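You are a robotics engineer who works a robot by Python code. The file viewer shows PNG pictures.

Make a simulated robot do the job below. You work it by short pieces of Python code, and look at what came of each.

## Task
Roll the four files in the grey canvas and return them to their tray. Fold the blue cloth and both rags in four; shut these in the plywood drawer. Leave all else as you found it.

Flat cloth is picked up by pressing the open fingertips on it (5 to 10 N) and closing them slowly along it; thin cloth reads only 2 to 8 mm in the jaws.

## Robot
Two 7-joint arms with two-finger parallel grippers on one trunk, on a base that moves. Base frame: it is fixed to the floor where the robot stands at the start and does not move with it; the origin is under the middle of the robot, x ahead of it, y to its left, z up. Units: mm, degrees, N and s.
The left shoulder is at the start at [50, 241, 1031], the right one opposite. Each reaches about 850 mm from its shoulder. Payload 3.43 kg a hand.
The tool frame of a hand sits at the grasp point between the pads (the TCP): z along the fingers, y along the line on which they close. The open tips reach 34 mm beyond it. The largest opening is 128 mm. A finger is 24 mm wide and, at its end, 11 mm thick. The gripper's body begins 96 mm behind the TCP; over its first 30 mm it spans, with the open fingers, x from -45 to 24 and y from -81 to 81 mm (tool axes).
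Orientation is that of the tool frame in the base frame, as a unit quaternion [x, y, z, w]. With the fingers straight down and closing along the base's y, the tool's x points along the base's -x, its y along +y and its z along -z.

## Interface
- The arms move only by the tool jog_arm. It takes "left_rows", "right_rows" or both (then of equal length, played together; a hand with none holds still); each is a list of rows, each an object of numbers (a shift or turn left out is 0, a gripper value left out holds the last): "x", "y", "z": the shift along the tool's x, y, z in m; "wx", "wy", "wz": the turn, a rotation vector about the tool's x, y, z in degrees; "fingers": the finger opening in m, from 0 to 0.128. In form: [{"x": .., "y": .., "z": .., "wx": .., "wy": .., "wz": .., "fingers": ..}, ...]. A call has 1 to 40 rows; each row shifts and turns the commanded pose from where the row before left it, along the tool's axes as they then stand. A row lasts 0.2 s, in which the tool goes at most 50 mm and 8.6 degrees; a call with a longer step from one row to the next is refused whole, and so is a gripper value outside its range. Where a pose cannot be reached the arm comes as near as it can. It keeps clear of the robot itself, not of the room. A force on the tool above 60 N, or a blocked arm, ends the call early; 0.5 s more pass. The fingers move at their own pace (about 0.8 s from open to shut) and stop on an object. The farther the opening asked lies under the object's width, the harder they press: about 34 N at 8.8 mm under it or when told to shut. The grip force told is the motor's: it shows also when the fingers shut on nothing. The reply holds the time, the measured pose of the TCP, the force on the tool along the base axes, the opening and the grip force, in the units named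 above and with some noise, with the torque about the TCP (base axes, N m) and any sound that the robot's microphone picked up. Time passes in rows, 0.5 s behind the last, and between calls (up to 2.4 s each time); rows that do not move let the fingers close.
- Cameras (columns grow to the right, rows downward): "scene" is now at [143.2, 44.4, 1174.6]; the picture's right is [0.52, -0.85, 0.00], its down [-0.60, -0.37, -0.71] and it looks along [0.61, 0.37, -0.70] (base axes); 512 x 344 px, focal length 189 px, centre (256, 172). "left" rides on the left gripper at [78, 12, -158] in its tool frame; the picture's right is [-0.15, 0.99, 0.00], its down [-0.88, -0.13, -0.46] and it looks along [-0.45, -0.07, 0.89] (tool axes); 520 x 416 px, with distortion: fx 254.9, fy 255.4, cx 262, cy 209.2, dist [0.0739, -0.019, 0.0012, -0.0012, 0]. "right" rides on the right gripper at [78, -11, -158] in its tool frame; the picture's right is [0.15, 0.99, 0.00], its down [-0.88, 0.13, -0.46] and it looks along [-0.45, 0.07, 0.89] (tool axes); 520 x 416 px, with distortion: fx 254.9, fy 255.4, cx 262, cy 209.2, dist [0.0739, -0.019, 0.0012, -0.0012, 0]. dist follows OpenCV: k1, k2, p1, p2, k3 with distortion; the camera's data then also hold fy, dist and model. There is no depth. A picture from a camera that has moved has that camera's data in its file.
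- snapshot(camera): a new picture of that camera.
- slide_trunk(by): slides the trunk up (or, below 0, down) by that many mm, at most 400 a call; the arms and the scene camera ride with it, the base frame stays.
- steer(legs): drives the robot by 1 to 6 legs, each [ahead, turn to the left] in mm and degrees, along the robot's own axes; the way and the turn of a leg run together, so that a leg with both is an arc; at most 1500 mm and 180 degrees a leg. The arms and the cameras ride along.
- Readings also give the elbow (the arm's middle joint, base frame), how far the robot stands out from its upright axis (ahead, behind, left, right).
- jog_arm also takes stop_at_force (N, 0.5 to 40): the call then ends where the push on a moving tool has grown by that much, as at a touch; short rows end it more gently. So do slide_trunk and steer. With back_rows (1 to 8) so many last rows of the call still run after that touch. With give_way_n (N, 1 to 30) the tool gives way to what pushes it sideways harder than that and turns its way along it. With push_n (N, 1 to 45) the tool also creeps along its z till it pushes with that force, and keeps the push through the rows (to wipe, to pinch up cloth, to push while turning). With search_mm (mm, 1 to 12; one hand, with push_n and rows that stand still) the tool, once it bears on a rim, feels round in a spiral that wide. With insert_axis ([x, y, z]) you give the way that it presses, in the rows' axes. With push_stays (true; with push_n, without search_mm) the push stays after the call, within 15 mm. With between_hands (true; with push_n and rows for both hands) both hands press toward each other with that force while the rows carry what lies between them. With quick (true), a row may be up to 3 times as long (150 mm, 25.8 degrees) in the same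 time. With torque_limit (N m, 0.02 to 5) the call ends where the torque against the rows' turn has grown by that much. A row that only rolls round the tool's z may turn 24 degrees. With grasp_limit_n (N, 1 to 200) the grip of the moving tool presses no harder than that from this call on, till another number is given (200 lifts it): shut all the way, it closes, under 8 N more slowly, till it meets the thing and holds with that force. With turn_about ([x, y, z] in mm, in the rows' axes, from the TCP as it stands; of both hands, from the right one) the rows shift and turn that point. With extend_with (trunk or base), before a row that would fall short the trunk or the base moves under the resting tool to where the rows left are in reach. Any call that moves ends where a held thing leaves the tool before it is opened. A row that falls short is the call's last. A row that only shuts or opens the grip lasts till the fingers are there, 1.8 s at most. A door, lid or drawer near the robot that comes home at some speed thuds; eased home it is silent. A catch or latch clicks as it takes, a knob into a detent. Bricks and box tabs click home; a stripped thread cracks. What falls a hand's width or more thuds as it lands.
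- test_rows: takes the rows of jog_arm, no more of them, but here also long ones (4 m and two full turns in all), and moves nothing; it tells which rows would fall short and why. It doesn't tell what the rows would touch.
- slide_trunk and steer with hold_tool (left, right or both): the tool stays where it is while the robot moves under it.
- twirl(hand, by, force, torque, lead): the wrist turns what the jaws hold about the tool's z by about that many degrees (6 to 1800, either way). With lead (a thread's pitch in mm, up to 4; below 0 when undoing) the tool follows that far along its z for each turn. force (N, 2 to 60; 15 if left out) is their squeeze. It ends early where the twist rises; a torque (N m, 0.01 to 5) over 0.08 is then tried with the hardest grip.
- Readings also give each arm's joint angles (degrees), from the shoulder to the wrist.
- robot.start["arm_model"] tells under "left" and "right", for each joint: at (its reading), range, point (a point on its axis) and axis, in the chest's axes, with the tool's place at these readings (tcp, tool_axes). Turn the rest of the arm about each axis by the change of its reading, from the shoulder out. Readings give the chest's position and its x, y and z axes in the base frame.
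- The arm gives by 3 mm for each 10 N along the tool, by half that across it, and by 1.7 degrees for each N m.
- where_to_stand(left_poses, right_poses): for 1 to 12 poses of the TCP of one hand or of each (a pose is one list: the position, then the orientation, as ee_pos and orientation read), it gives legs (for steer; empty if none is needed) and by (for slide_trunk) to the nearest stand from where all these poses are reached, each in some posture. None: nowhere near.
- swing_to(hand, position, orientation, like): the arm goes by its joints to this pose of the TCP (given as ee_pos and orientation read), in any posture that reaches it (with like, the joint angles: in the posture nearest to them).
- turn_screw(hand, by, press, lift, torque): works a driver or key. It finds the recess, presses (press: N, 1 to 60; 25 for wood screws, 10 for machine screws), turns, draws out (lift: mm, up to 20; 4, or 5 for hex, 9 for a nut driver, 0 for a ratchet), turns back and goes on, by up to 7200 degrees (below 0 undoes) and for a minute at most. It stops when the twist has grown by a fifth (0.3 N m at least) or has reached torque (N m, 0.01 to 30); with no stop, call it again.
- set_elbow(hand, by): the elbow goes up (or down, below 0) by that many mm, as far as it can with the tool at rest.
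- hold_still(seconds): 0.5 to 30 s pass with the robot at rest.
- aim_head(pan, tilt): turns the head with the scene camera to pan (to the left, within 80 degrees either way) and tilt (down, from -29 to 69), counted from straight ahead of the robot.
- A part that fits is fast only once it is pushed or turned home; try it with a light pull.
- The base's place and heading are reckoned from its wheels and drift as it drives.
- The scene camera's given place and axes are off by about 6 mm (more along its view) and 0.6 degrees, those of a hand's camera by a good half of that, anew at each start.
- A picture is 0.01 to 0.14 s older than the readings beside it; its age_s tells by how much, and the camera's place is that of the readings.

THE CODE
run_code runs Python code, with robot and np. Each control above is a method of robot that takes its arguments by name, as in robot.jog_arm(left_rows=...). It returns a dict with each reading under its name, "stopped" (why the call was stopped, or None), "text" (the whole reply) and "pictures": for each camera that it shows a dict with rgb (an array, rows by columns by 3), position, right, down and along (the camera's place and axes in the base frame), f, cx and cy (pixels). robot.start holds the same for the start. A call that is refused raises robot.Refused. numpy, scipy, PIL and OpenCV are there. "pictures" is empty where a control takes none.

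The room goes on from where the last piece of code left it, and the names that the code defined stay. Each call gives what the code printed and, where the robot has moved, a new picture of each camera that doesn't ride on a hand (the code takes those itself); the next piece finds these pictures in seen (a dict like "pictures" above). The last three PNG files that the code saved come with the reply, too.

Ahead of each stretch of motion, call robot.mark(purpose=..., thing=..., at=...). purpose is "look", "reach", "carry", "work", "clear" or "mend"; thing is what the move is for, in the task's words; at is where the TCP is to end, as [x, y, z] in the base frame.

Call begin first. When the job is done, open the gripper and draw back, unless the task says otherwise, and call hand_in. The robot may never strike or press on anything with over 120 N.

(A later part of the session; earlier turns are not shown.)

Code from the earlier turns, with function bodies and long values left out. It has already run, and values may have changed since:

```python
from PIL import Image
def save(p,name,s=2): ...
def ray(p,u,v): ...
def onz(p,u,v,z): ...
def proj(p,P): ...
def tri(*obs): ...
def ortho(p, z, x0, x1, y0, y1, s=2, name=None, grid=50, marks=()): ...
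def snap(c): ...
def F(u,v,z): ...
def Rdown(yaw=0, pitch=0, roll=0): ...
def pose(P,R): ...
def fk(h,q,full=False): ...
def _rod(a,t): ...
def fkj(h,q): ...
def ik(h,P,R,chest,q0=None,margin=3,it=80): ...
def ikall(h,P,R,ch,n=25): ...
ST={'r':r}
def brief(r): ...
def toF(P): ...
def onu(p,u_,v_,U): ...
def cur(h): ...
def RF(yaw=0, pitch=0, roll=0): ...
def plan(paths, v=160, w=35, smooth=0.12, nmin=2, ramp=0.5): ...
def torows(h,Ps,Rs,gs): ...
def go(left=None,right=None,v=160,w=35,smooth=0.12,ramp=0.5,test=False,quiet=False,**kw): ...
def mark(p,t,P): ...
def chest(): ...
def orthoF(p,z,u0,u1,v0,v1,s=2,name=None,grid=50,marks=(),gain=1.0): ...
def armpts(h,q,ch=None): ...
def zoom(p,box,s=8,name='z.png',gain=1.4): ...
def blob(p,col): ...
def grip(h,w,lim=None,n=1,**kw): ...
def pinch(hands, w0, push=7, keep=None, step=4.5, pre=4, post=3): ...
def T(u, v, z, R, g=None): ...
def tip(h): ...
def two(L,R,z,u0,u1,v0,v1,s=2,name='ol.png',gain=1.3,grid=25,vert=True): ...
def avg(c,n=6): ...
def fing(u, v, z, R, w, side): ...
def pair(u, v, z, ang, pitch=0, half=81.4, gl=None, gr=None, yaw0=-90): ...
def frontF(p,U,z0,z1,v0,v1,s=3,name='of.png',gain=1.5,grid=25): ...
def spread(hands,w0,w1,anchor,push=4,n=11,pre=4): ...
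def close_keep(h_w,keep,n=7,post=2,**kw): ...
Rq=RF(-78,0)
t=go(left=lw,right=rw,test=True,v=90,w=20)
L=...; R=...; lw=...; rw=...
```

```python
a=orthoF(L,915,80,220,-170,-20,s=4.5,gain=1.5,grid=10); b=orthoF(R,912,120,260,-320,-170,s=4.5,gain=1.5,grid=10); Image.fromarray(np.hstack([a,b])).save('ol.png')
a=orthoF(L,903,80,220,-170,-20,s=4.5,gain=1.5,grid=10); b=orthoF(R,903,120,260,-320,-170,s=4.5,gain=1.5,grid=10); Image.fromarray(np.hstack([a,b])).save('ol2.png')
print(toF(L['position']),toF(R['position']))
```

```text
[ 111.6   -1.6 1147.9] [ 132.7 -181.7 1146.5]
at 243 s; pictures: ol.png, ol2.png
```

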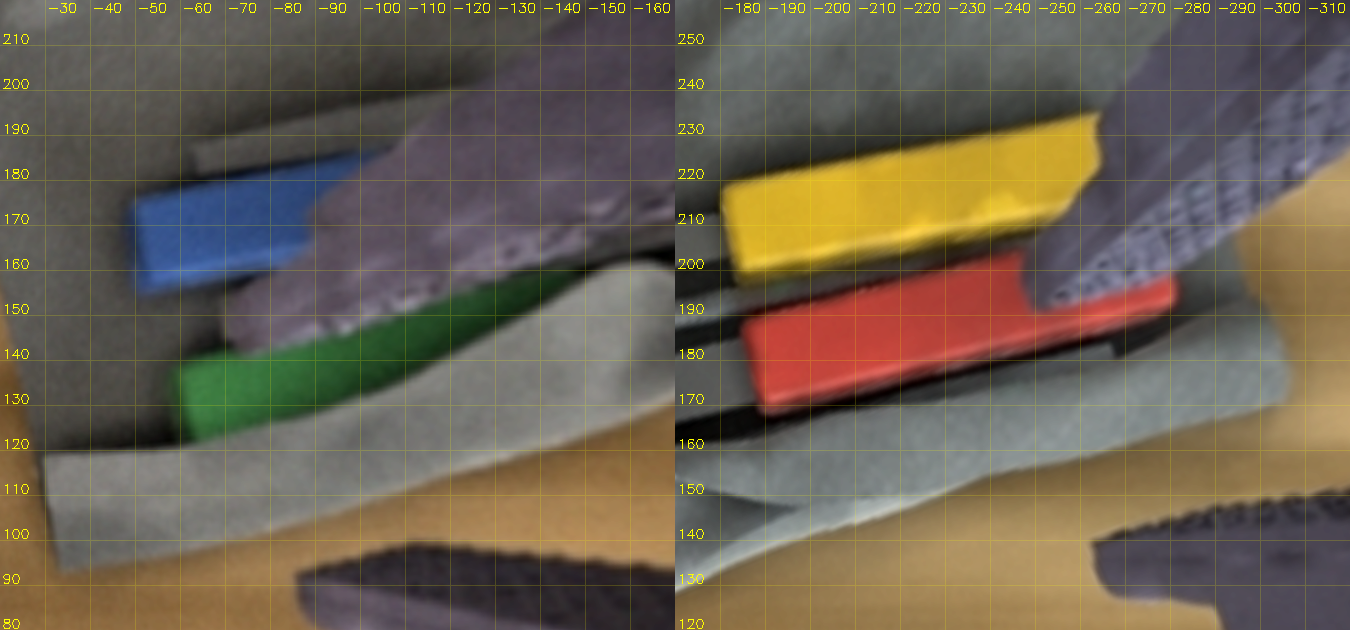

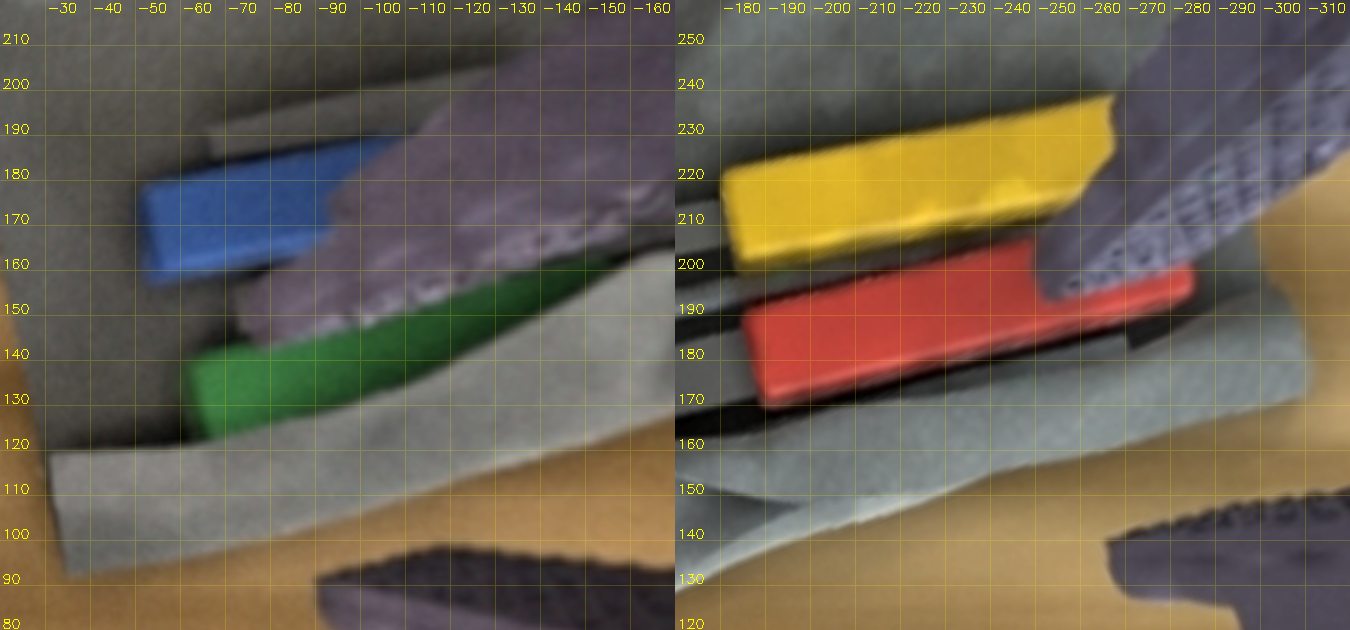

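```python
sk=np.radians(13); nn=np.array([np.cos(sk),np.sin(sk)]); aa=np.array([np.sin(sk),-np.cos(sk)]); Rq=RF(-77)
pl=np.array([129.5,-95])+nn*38; pr=np.array([173.5,-251])+nn*38
mark('mend','the four files',T(*pl,904,Rq)[0])
go(left=[T(*pl,940,Rq,80),T(*pl,926,Rq)],right=[T(*pr,940,Rq,80),T(*pr,926,Rq)],v=60,quiet=True)
go(left=[T(*pl,904,Rq)],right=[T(*pr,904,Rq)],v=25,ramp=0.1,stop_at_force=7)
print(tip('left'),tip('right'))
L=avg('left',2); R=avg('right',2); save(L,'l.png'); save(R,'r.png')
```

```text
t 246.2 stopped stopped in row 4 (left hand): the force on the tool changed by as much as was asked; the commanded pose now lies on the row's line, as far along as the tool got base [237.8, 235.4, 12.4] chest z 1224.8
  left F [166.1 -87.  951.4] f [-1.  0.  2.] w 79.4 g 0.3 q [ 84  21 -90  93  84 -89  -5]
  right F [ 210.8 -241.8  948.6] f [-0.9  1.3  2.1] w 80.1 g 0.1 q [  98   23 -109   86  -81   75  -42]
  >> ["left joints allow a turn about the tool's z of: [160.0, -180.0]", "right joints allow a turn about the tool's z of: [230.0, -130.0]", 'stops so far: 2', "stopped in row 4 (left hand): the force on the tool changed by as much as was asked; the commanded pose now lies on the row's line, as far along as the tool got"]
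  ! left off by [-0.4 -0.6 13.4]
  ! right off by [ 0.2  0.7 10.6]
[166.1 -86.9 917.4] [ 210.8 -241.9  914.6]
at 246 s; pictures: scene, l.png, r.png
```

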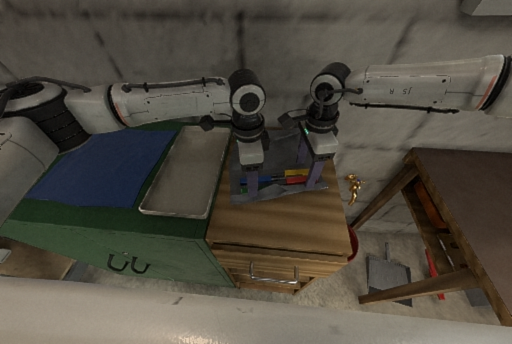

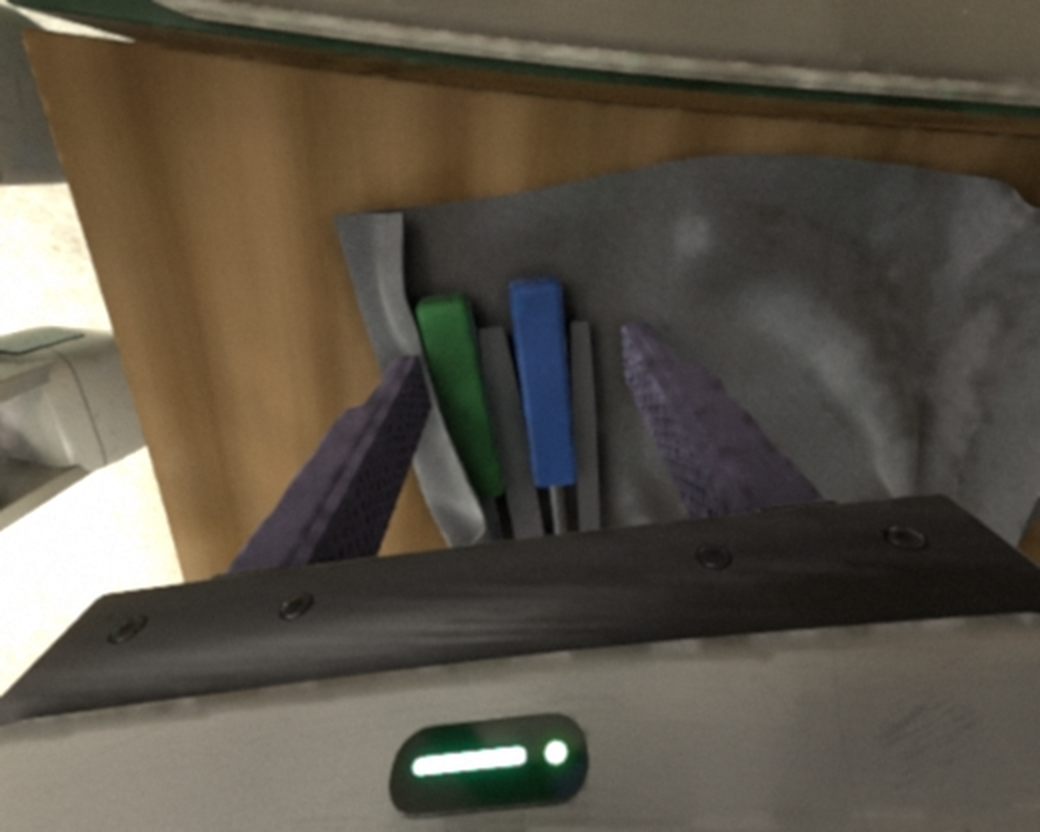

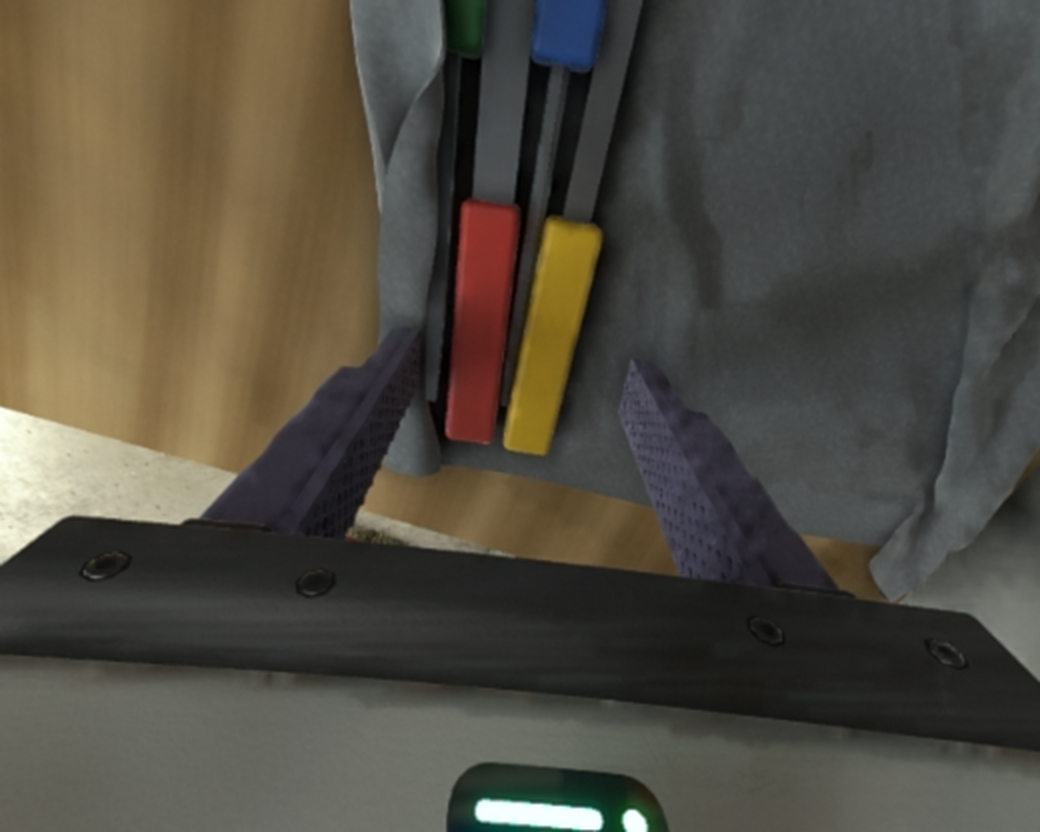

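```python
pl=pl-nn*5.5; pr=pr-nn*2
go(left=[T(*pl,918,Rq)],right=[T(*pr,915,Rq)],v=20,quiet=True)
r=go(left=[T(*pl,904,Rq)],right=[T(*pr,904,Rq)],v=25,ramp=0.1,stop_at_force=7)
print(tip('left'),tip('right'))
if max(tip('left')[2],tip('right')[2])<907:
    rl=[{'y':-0.002,'fingers':w/1000} for w in (75,70,65)]+[{'fingers':0.}]
    rr=[{'y':-0.0037,'fingers':w/1000} for w in (72,64,56)]+[{'fingers':0.}]
    r=robot.jog_arm(left_rows=rl,right_rows=rr,grasp_limit_n=11); brief(r)
L=avg('left',2); R=avg('right',2); save(L,'l.png'); save(R,'r.png')
```

```text
t 248.9 stopped stopped in row 4 (right hand): the force on the tool changed by as much as was asked; the commanded pose now lies on the row's line, as far along as the tool got base [237.8, 235.5, 12.4] chest z 1224.8
  left F [161.2 -88.4 938.9] f [-1.5 -1.8  1.8] w 79.4 g 0.0 q [ 83  21 -90  94  84 -88  -5]
  right F [ 209.2 -243.   942.2] f [-0.9  1.   1.8] w 80.1 g 0.1 q [  98   23 -109   87  -82   74  -42]
  >> ["left joints allow a turn about the tool's z of: [160.0, -180.0]", "right joints allow a turn about the tool's z of: [220.0, -130.0]", 'stops so far: 2', "stopped in row 4 (right hand): the force on the tool changed by as much as was asked; the commanded pose now lies on the row's line, as far along as the tool got"]
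  ! right off by [0.6 0.1 4.2]
[161.  -88.4 904.9] [ 209.1 -242.8  908.2]
at 249 s; pictures: scene, l.png, r.png
```

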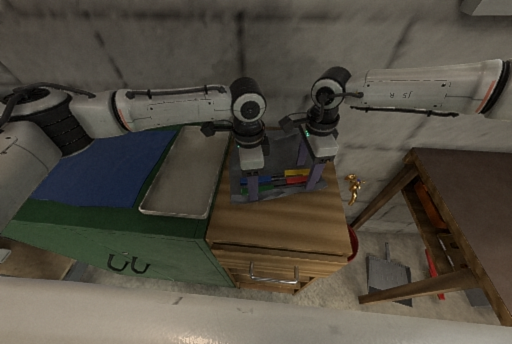

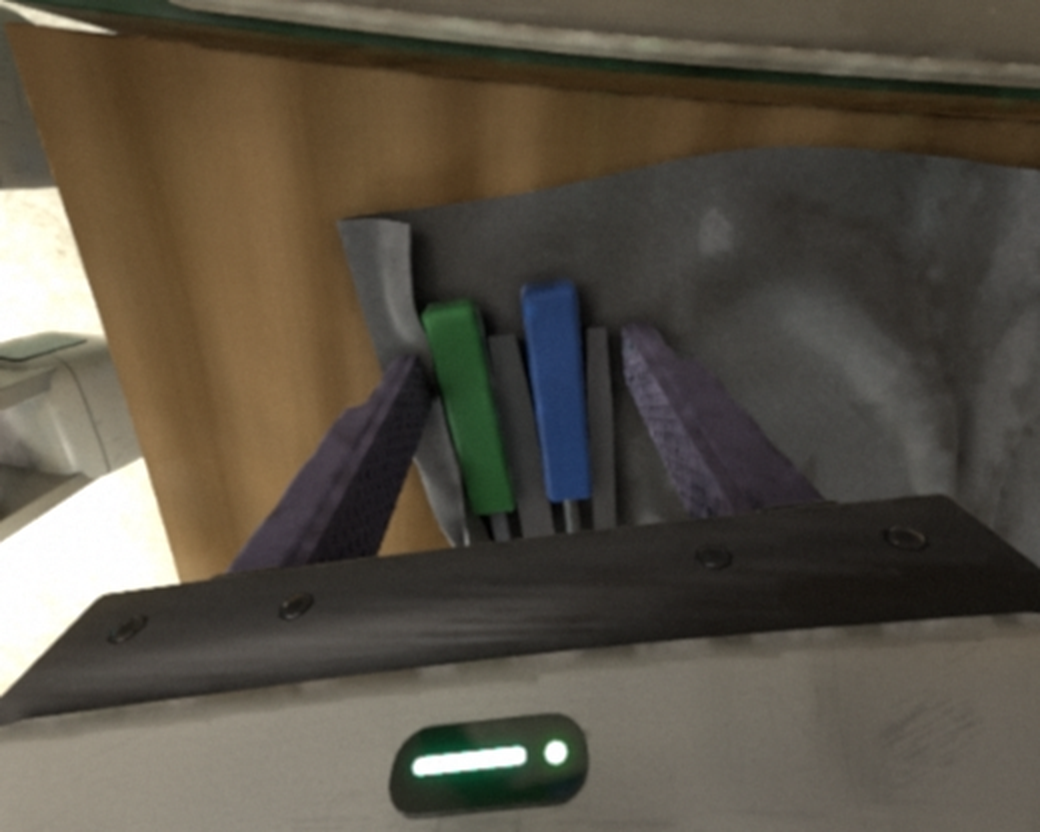

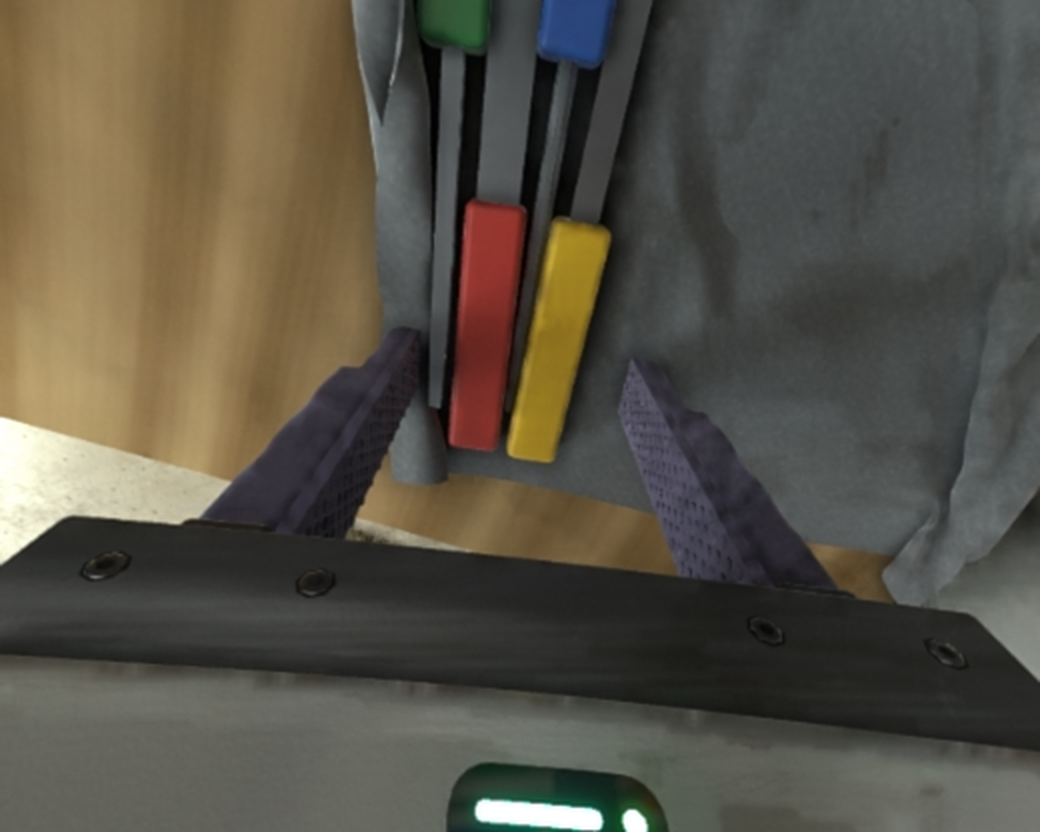

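```python
rl=[{'y':-0.001,'fingers':w/1000} for w in (75,70,65)]+[{'fingers':0.}]
rr=[{'y':-0.003,'z':0.0004,'fingers':w/1000} for w in (72,64,56)]+[{'fingers':0.}]
r=robot.jog_arm(left_rows=rl,right_rows=rr,grasp_limit_n=11); brief(r)
tl,tr=tip('left'),tip('right'); print(tl,tr)
go(left=[T(tl[0],tl[1],tl[2]+9,Rq)],right=[T(tr[0],tr[1],tr[2]+9,Rq)],v=20)
L=avg('left',2); R=avg('right',2); save(L,'l.png'); save(R,'r.png')
```

```text
t 254.9 stopped None base [237.8, 235.5, 12.4] chest z 1224.9
  left F [158.2 -88.4 938.9] f [-0.8  0.1  0.9] w 44.8 g 9.9 q [ 83  21 -90  94  83 -88  -4]
  right F [ 199.6 -244.9  941.4] f [-0.8 -0.1  2.6] w 45.1 g 9.3 q [  98   24 -110   90  -82   74  -40]
  >> ["left joints allow a turn about the tool's z of: [160.0, -180.0]", "right joints allow a turn about the tool's z of: [220.0, -130.0]", 'stops so far: 2']
[158.1 -88.3 904.9] [ 199.6 -244.9  907.4]
t 256.4 stopped None base [237.8, 235.5, 12.4] chest z 1224.9
  left F [158.1 -88.5 947.9] f [-0.8  0.  -0.9] w 44.8 g 10.1 q [ 84  21 -89  95  84 -89  -4]
  right F [ 199.6 -245.1  949.5] f [-2.8  1.  -1. ] w 45.1 g 9.2 q [  99   24 -109   90  -82   75  -40]
  >> ["left joints allow a turn about the tool's z of: [160.0, -180.0]", "right joints allow a turn about the tool's z of: [220.0, -130.0]", 'stops so far: 2']
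at 257 s; pictures: scene, l.png, r.png
```

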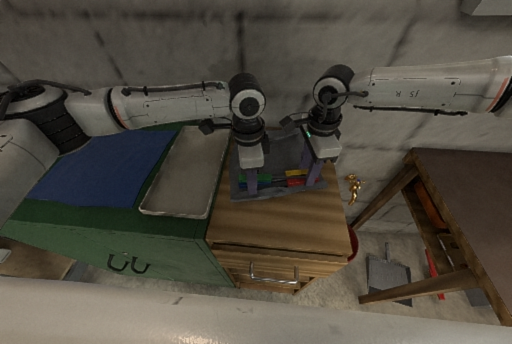

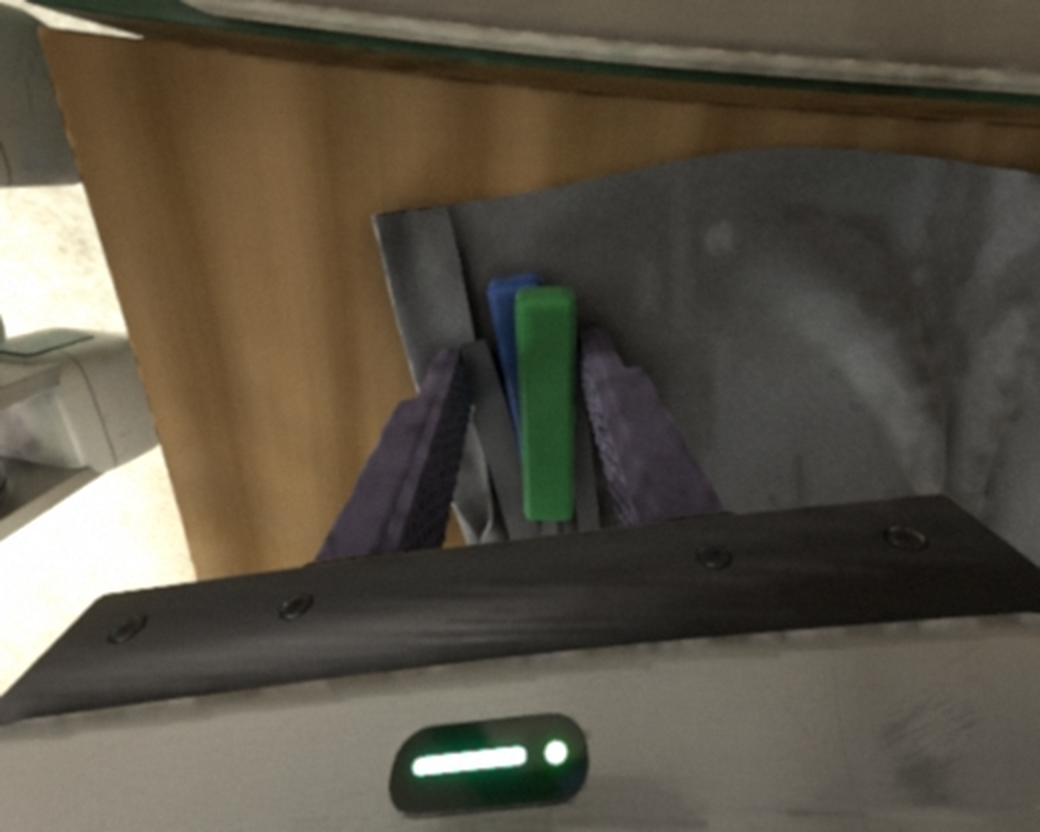

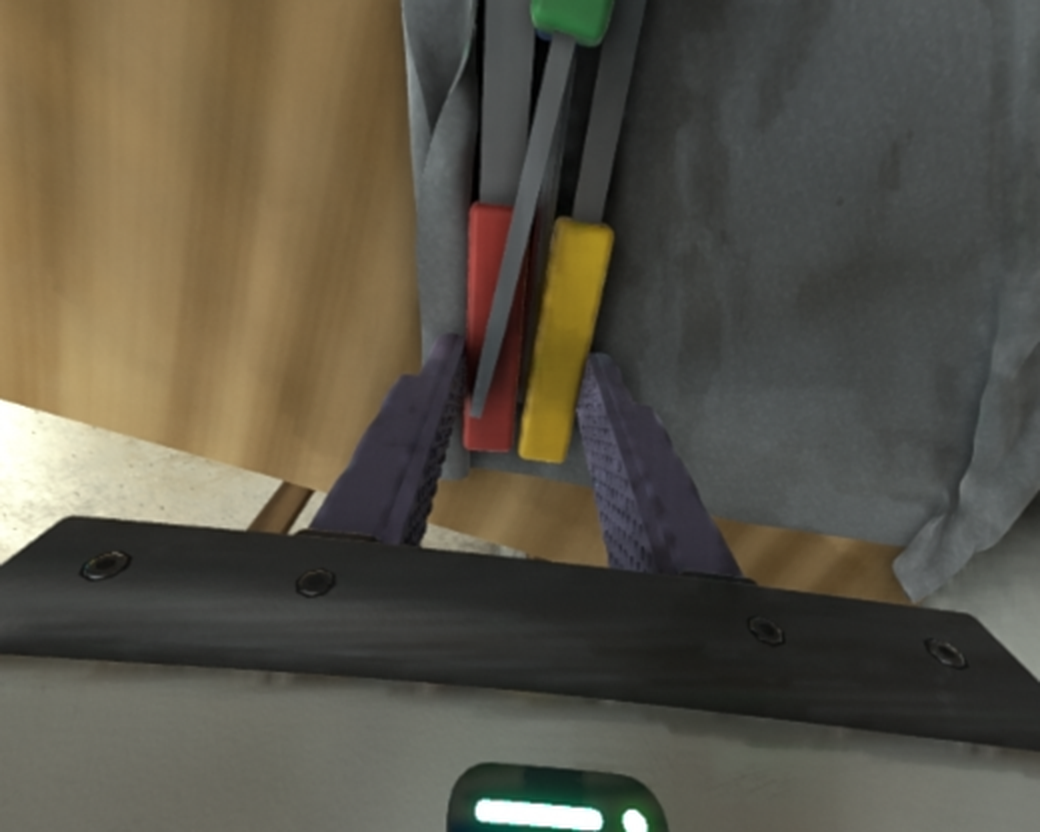

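```python
d=nn*45-aa*4
go(left=[T(tl[0]+d[0],tl[1]+d[1],tl[2]+9,Rq)],right=[T(tr[0]+d[0],tr[1]+d[1],tr[2]+9,Rq)],v=35)
L=avg('left',2); R=avg('right',2); save(L,'l.png'); save(R,'r.png')
```

```text
t 261.5 stopped None base [237.8, 235.5, 12.4] chest z 1224.9
  left F [201.5 -74.6 947.4] f [-0.3 -0.6  0.7] w 44.8 g 10.3 q [ 84  20 -89  85  84 -89 -13]
  right F [ 242.9 -231.3  949.9] f [-0.7 -1.3 -1.6] w 45.1 g 9.1 q [  96   18 -108   76  -80   77  -47]
  >> ["left joints allow a turn about the tool's z of: [160.0, -180.0]", "right joints allow a turn about the tool's z of: [220.0, -120.0]", 'stops so far: 2']
at 262 s; pictures: scene, l.png, r.png
```

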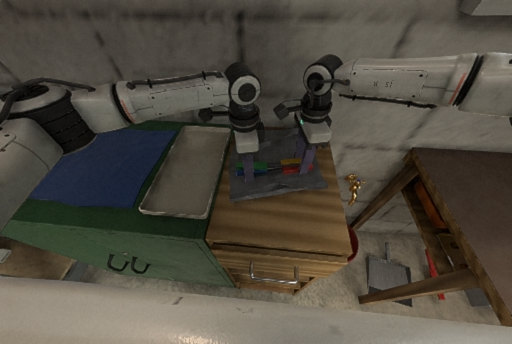

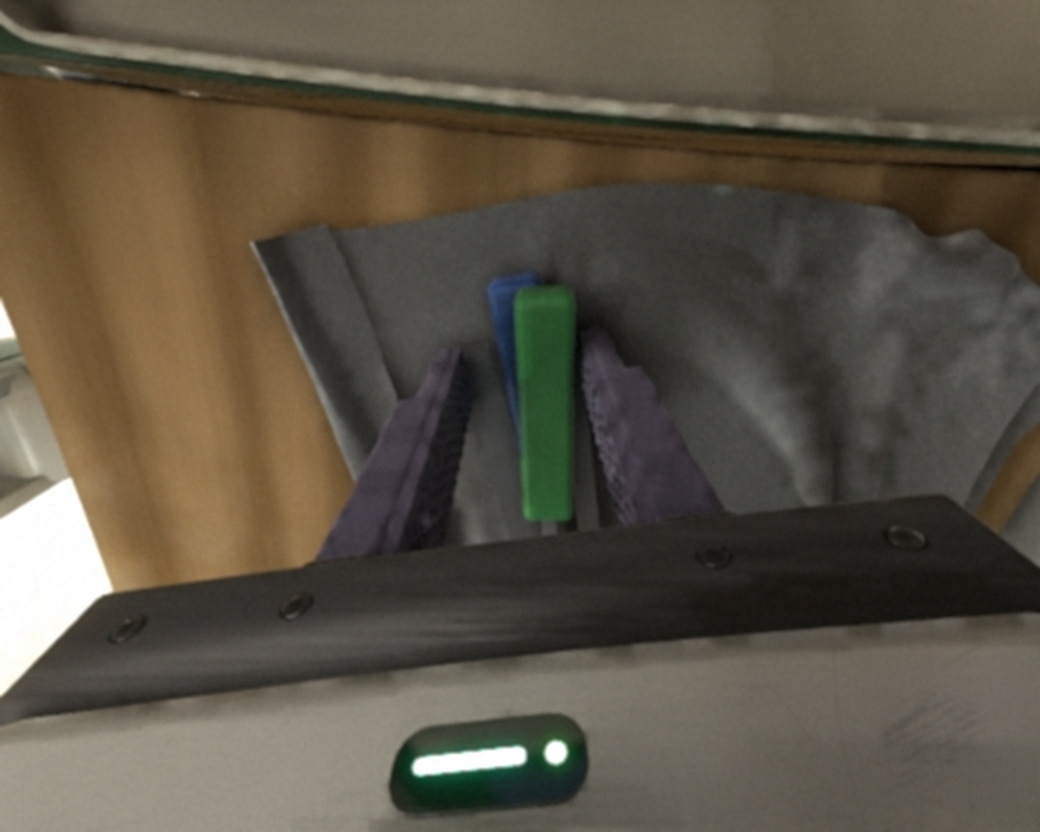

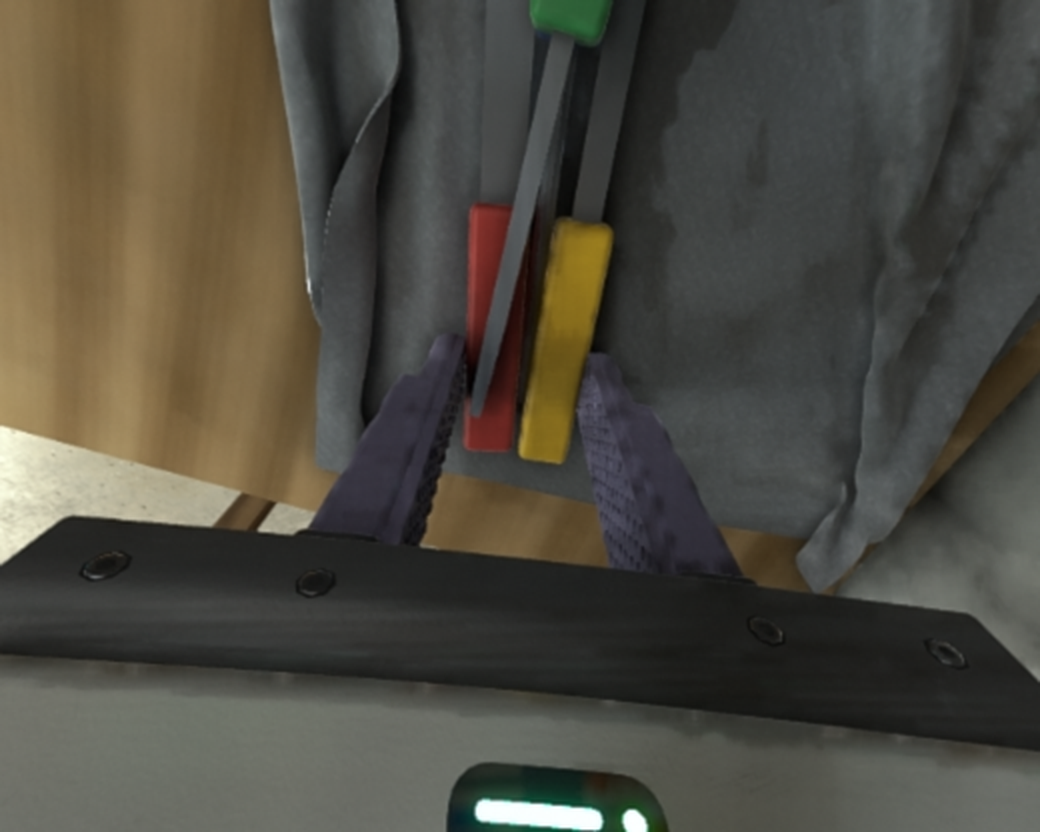

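```python
def px(p,u,v,z): return toF(onz(p,u/2,v/2,z))
bl=px(L,513,277,926); el=px(L,515,200,902); rr_=px(R,490,450,926); yr=px(R,540,462,926); er=px(R,500,482,902)
print(bl,el,(bl-el)[:2]@aa, rr_,yr,er,(er-rr_)[:2]@aa,(er-yr)[:2]@aa)
print('fold L',px(L,252,243,902),px(L,330,420,902),'hem edge',px(L,328,226,903),px(L,400,400,903))
print('fold R',px(R,318,465,902),px(R,320,330,902),'front',px(R,363,420,906),px(R,378,200,906))
```

```text
[194.  -33.6 926. ] [192.8 -11.3 902. ] 22.0418680064896 [ 240.9 -264.2  926. ] [ 262.4 -262.   926. ] [ 254.8 -293.3  902. ] 31.462477412929978 28.7726459174193
fold L [ 95.7 -34.8 902. ] [ 116.8 -108.   902. ] hem edge [124.6 -26.  903. ] [148.1 -95.1 903. ]
fold R [ 171.8 -315.3  902. ] [ 159.7 -249.6  902. ] front [ 186.2 -281.8  906. ] [ 171.  -191.9  906. ]
at 262 s; pictures: none, as the robot has not moved
```

```python
tl2,tr2=tip('left'),tip('right'); d=aa*3
go(left=[T(tl2[0]+d[0],tl2[1]+d[1],904.5,Rq)],right=[T(tr2[0]+d[0],tr2[1]+d[1],907,Rq)],v=20,quiet=True)
r=robot.jog_arm(left_rows=[{'fingers':w/1000} for w in (50,56,62)],right_rows=[{'fingers':w/1000} for w in (50,56,62)],grasp_limit_n=200); ST['r']=r
cl=tl2[:2]+d; cr=tr2[:2]+d
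el=cl-aa*61; er=cr+aa*55   # finger middles just outside the butts
go(left=[T(*cl,945,Rq,62),T(*(cl-aa*40),952,Rq,40),T(*el,945,Rq,14)],right=[T(*cr,945,Rq,62),T(*(cr+aa*35),952,Rq,40),T(*er,945,Rq,16)],v=70)
L=avg('left',2); R=avg('right',2); save(L,'l.png'); save(R,'r.png')
a=orthoF(L,917,130,290,-130,30,s=4,gain=1.5,grid=10); b=orthoF(R,917,170,330,-330,-170,s=4,gain=1.5,grid=10); Image.fromarray(np.hstack([a,b])).save('ol.png'); print(el,er)
```

```text
t 269.3 stopped None base [237.8, 235.4, 12.4] chest z 1224.3
  left F [189.3 -17.5 979.4] f [-0.6 -2.9 -0.9] w 13.6 g 0.0 q [ 87  31 -88  94  87 -91 -14]
  right F [ 255.2 -288.2  978.8] f [-1.6  0.7  1.2] w 16.1 g 0.1 q [ 100   26 -108   77  -78   79  -53]
  >> ["left joints allow a turn about the tool's z of: [150.0, -190.0]", "right joints allow a turn about the tool's z of: [240.0, -120.0]", 'stops so far: 2']
[188.4 -18.1] [ 255.9 -287.9]
at 269 s; pictures: scene, l.png, r.png, ol.png
```

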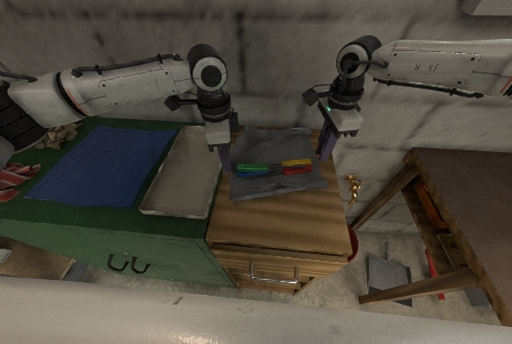

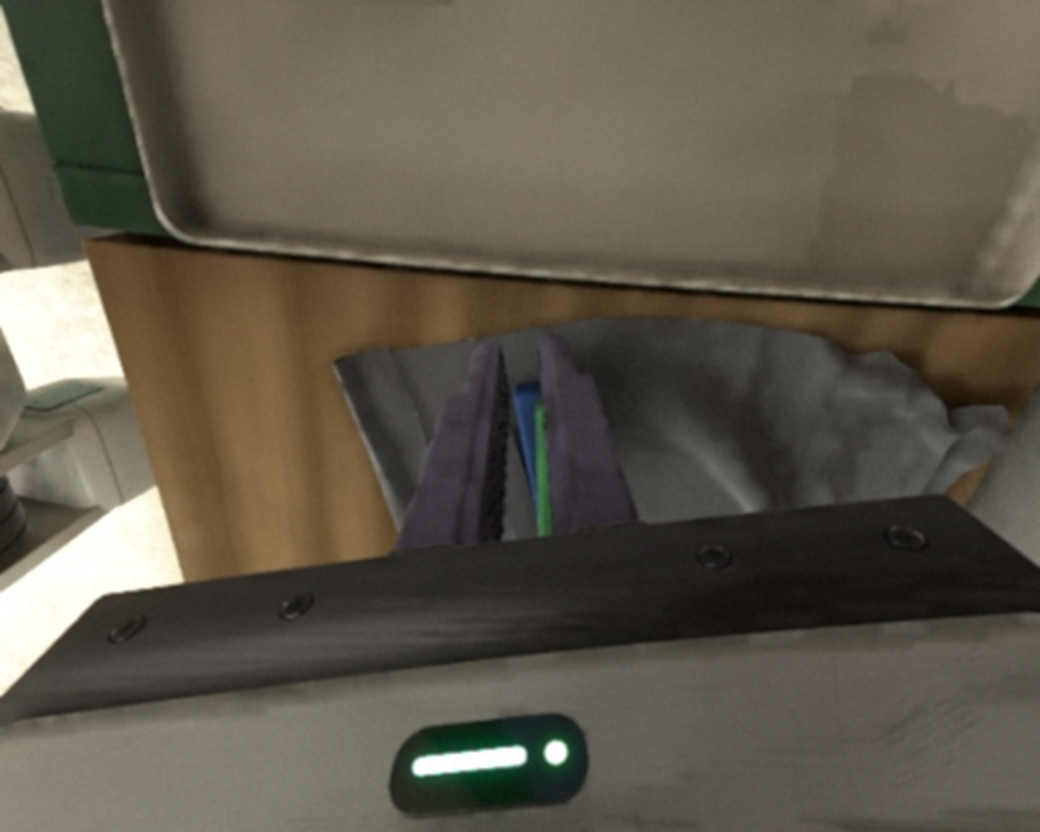

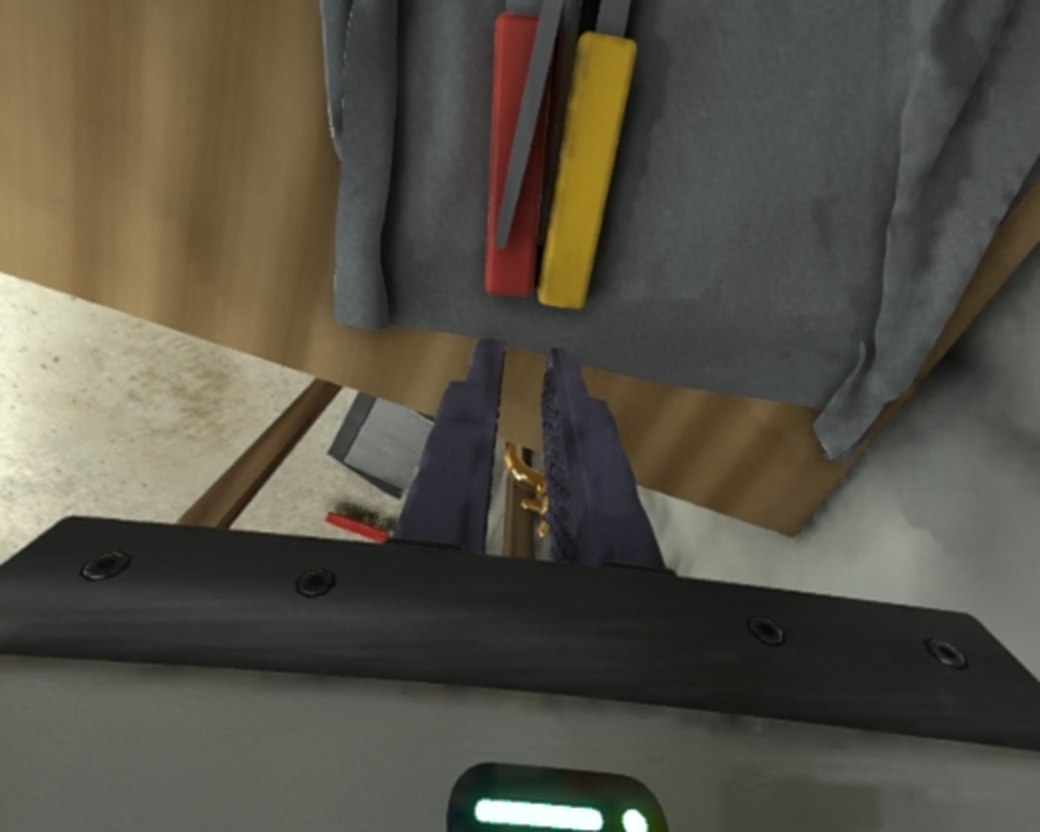

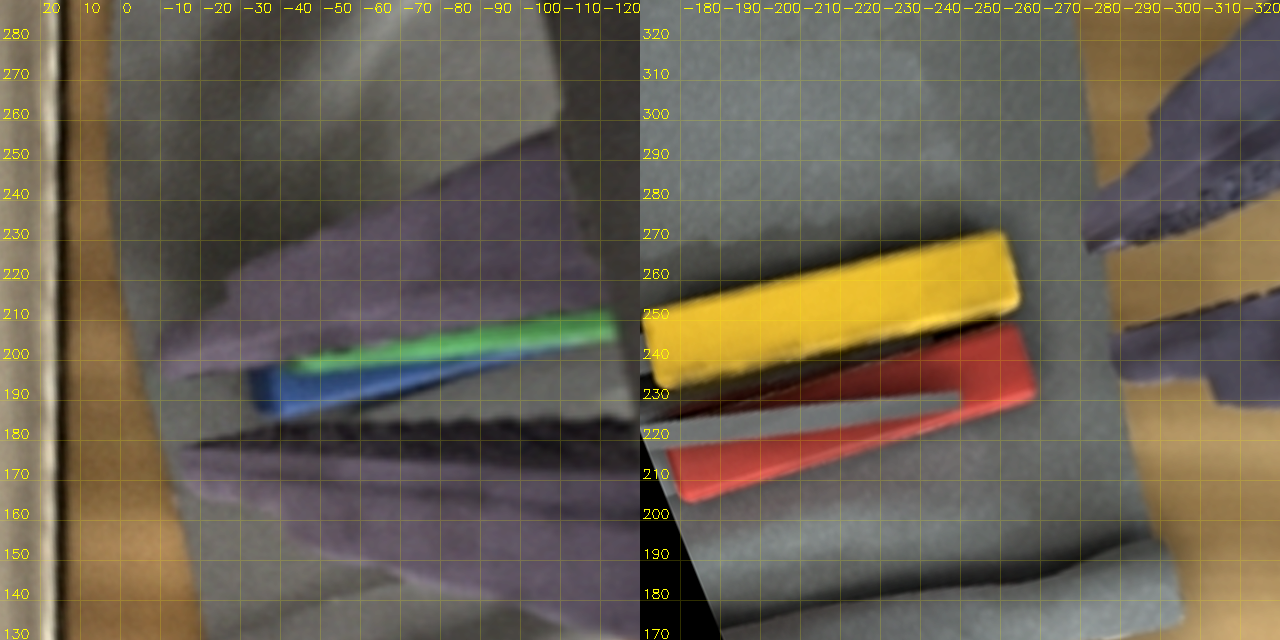

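```python
el=np.array([195,-16.]); er=np.array([256.5,-287.])
go(left=[T(*el,925,Rq,4),T(*el,906,Rq)],right=[T(*er,925,Rq),T(*er,906,Rq)],v=40,quiet=True)
go(left=[T(*(el+aa*22),906,Rq)],right=[T(*(er-aa*19),906,Rq)],v=20,ramp=0.1,stop_at_force=8,quiet=True)
print(tip('left'),tip('right'))
hl=np.array([121.,-75]); hr=np.array([174.,-268])
go(left=[T(*(el+aa*16),908,Rq),T(*(el+aa*14),945,Rq,20),T(*hl,950,Rq,44)],right=[T(*(er-aa*13),908,Rq),T(*(er-aa*11),945,Rq,20),T(*hr,950,Rq,40)],v=70)
L=avg('left',2); R=avg('right',2); save(L,'l.png'); save(R,'r.png')
a=orthoF(L,904,70,250,-160,10,s=3.6,gain=1.5,grid=10); b=orthoF(R,906,120,300,-330,-160,s=3.6,gain=1.5,grid=10); Image.fromarray(np.hstack([a,b])).save('ol.png')
```

```text
[199.3 -37.3 906.1] [ 252.8 -268.1  906.1]
t 275.9 stopped None base [237.8, 235.5, 12.4] chest z 1225.8
  left F [122.  -75.5 984.5] f [0.2 0.6 0. ] w 44.4 g 0.0 q [ 86  26 -87 105  88 -92   2]
  right F [ 174.  -267.9  983.8] f [-2.1  0.8 -0.6] w 40.2 g 0.1 q [ 103   31 -108   99  -81   78  -37]
  >> ["left joints allow a turn about the tool's z of: [170.0, -170.0]", "right joints allow a turn about the tool's z of: [220.0, -130.0]", 'stops so far: 2']
at 276 s; pictures: scene, l.png, r.png, ol.png
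```

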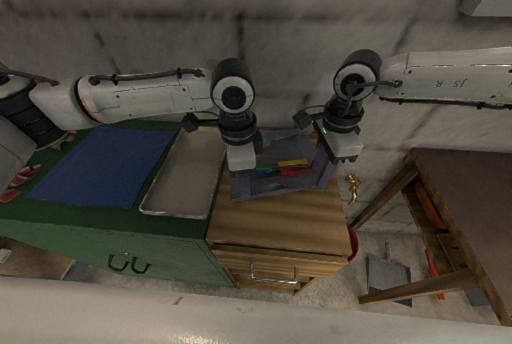

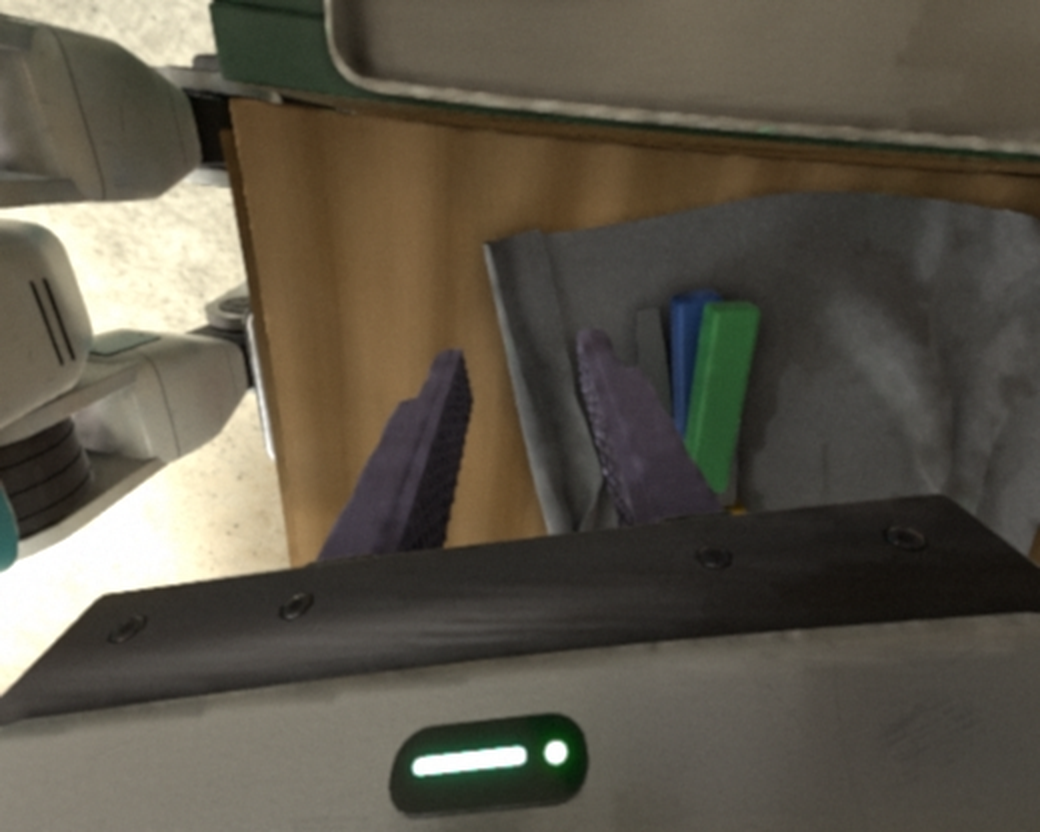

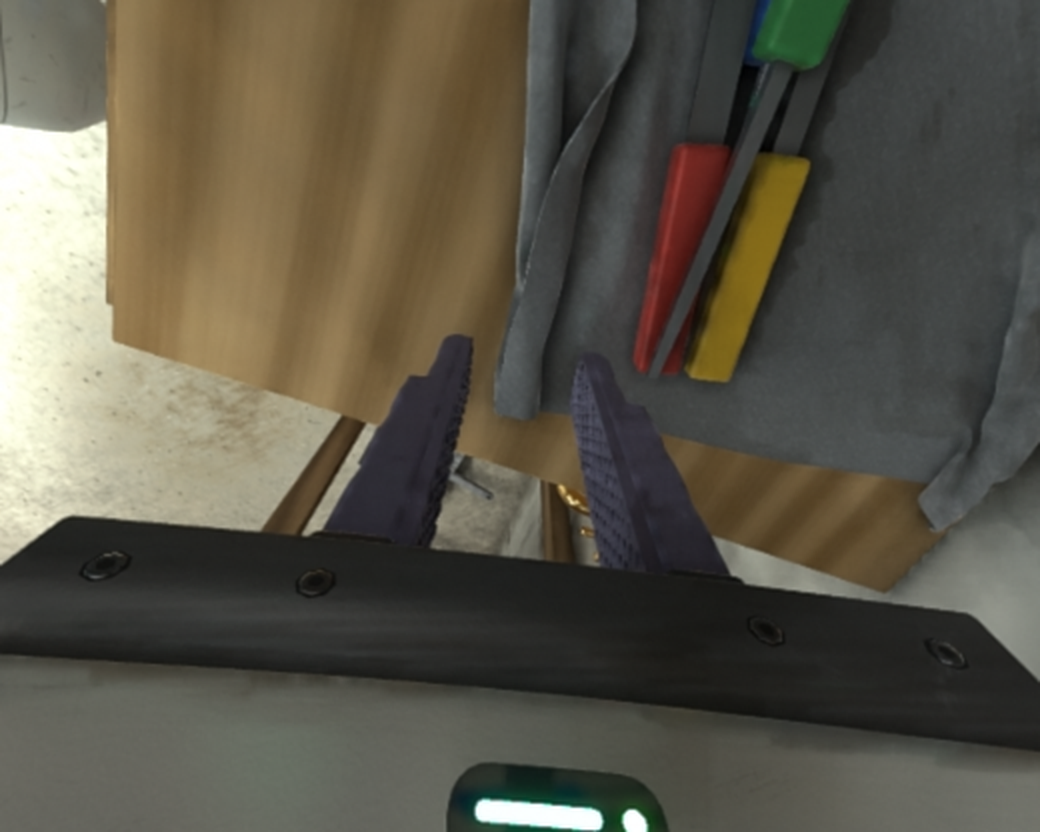

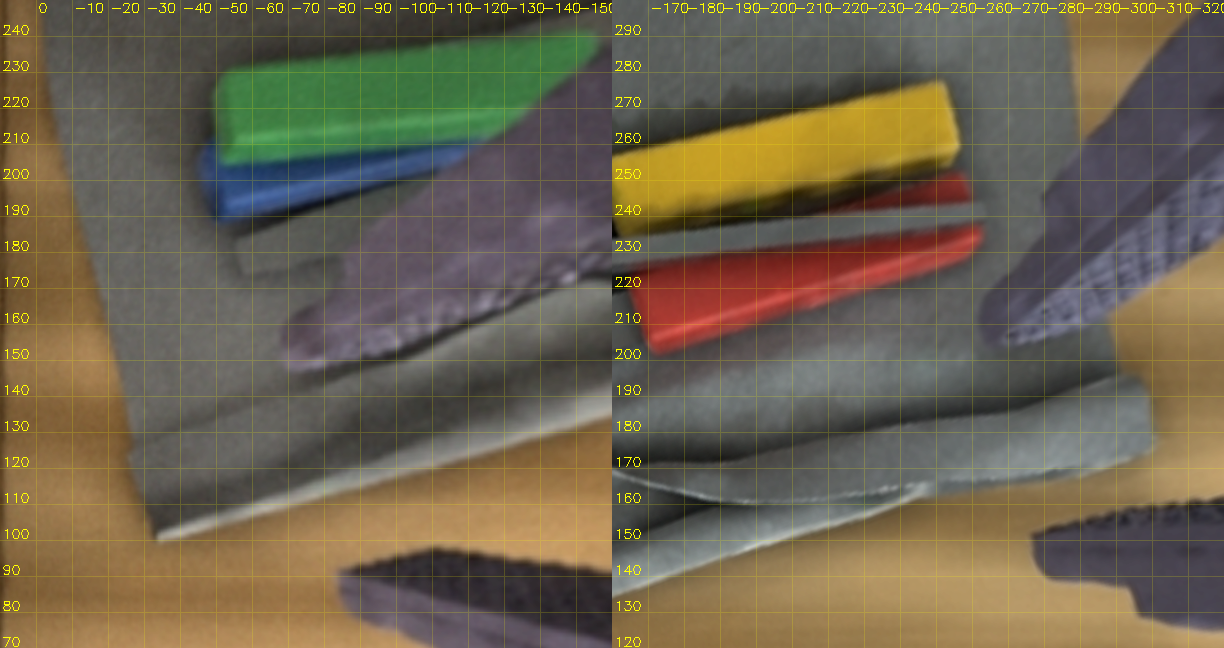

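```python
hl=np.array([129.,-73]); hr=np.array([178.5,-266])
go(left=[T(*hl,920,Rq,40),T(*hl,903,Rq)],right=[T(*hr,920,Rq,32),T(*hr,903,Rq)],v=50,quiet=True)
mark('work','the grey canvas',T(28,-68,906,RF(-90))[0])
close_keep({'left':40,'right':32},{'left':-0.9,'right':-0.9},n=6)
tl,tr=tip('left'),tip('right'); print(tl,tr,np.linalg.norm(tl-tr))
D=np.linalg.norm((tl-tr)[:2])/2; c=(tl+tr)/2; a0=np.degrees(np.arctan2(tr[0]-tl[0],tl[1]-tr[1]))
ps=[pair(c[0]-4,c[1],908,a0,half=D),pair((c[0]+30)/2,-168,908,a0/2-1,half=D),pair(30,-168,908,-1,half=D)]
go(left=[p[0] for p in ps],right=[p[1] for p in ps],v=60,w=15,smooth=0.2)
L=avg('left',2); R=avg('right',2); save(L,'l.png'); S=avg('scene',3); orthoF(S,908,0,450,-360,20,s=2.3,name='os.png',gain=1.7,grid=25);
a=orthoF(L,912,0,200,-160,10,s=3.6,gain=1.5,grid=10); b=orthoF(R,912,0,200,-330,-160,s=3.6,gain=1.5,grid=10); Image.fromarray(np.hstack([a,b])).save('ol.png')
```

```text
t 279.5 stopped None base [237.8, 235.5, 12.4] chest z 1225.8
  left F [112.7 -76.9 937.4] f [2.7 1.3 0.5] w 2.4 g 29.6 q [ 82  26 -90 106  82 -89   3]
  right F [ 165.1 -269.3  937.3] f [0.5 1.2 3.7] w 2.8 g 33.3 q [  98   31 -110  100  -86   73  -36]
  >> ["left joints allow a turn about the tool's z of: [170.0, -170.0]", "right joints allow a turn about the tool's z of: [210.0, -130.0]", 'stops so far: 2']
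[112.8 -76.9 903.4] [ 165.  -269.2  903.3] 199.2845003967109
t 282.8 stopped None base [237.8, 235.5, 12.4] chest z 1224.9
  left F [ 32.2 -68.8 941.7] f [ 1.2 -0.1 -0.3] w 2.4 g 29.4 q [ 82  29 -92 124  81 -89   4]
  right F [  28.8 -267.9  941.6] f [-1.   0.8  0.8] w 2.8 g 34.1 q [ 102   37 -112  130  -93   72    3]
  >> ["left joints allow a turn about the tool's z of: [170.0, -170.0]", "right joints allow a turn about the tool's z of: [170.0, -170.0]", 'stops so far: 2']
at 283 s; pictures: scene, l.png, os.png, ol.png
```

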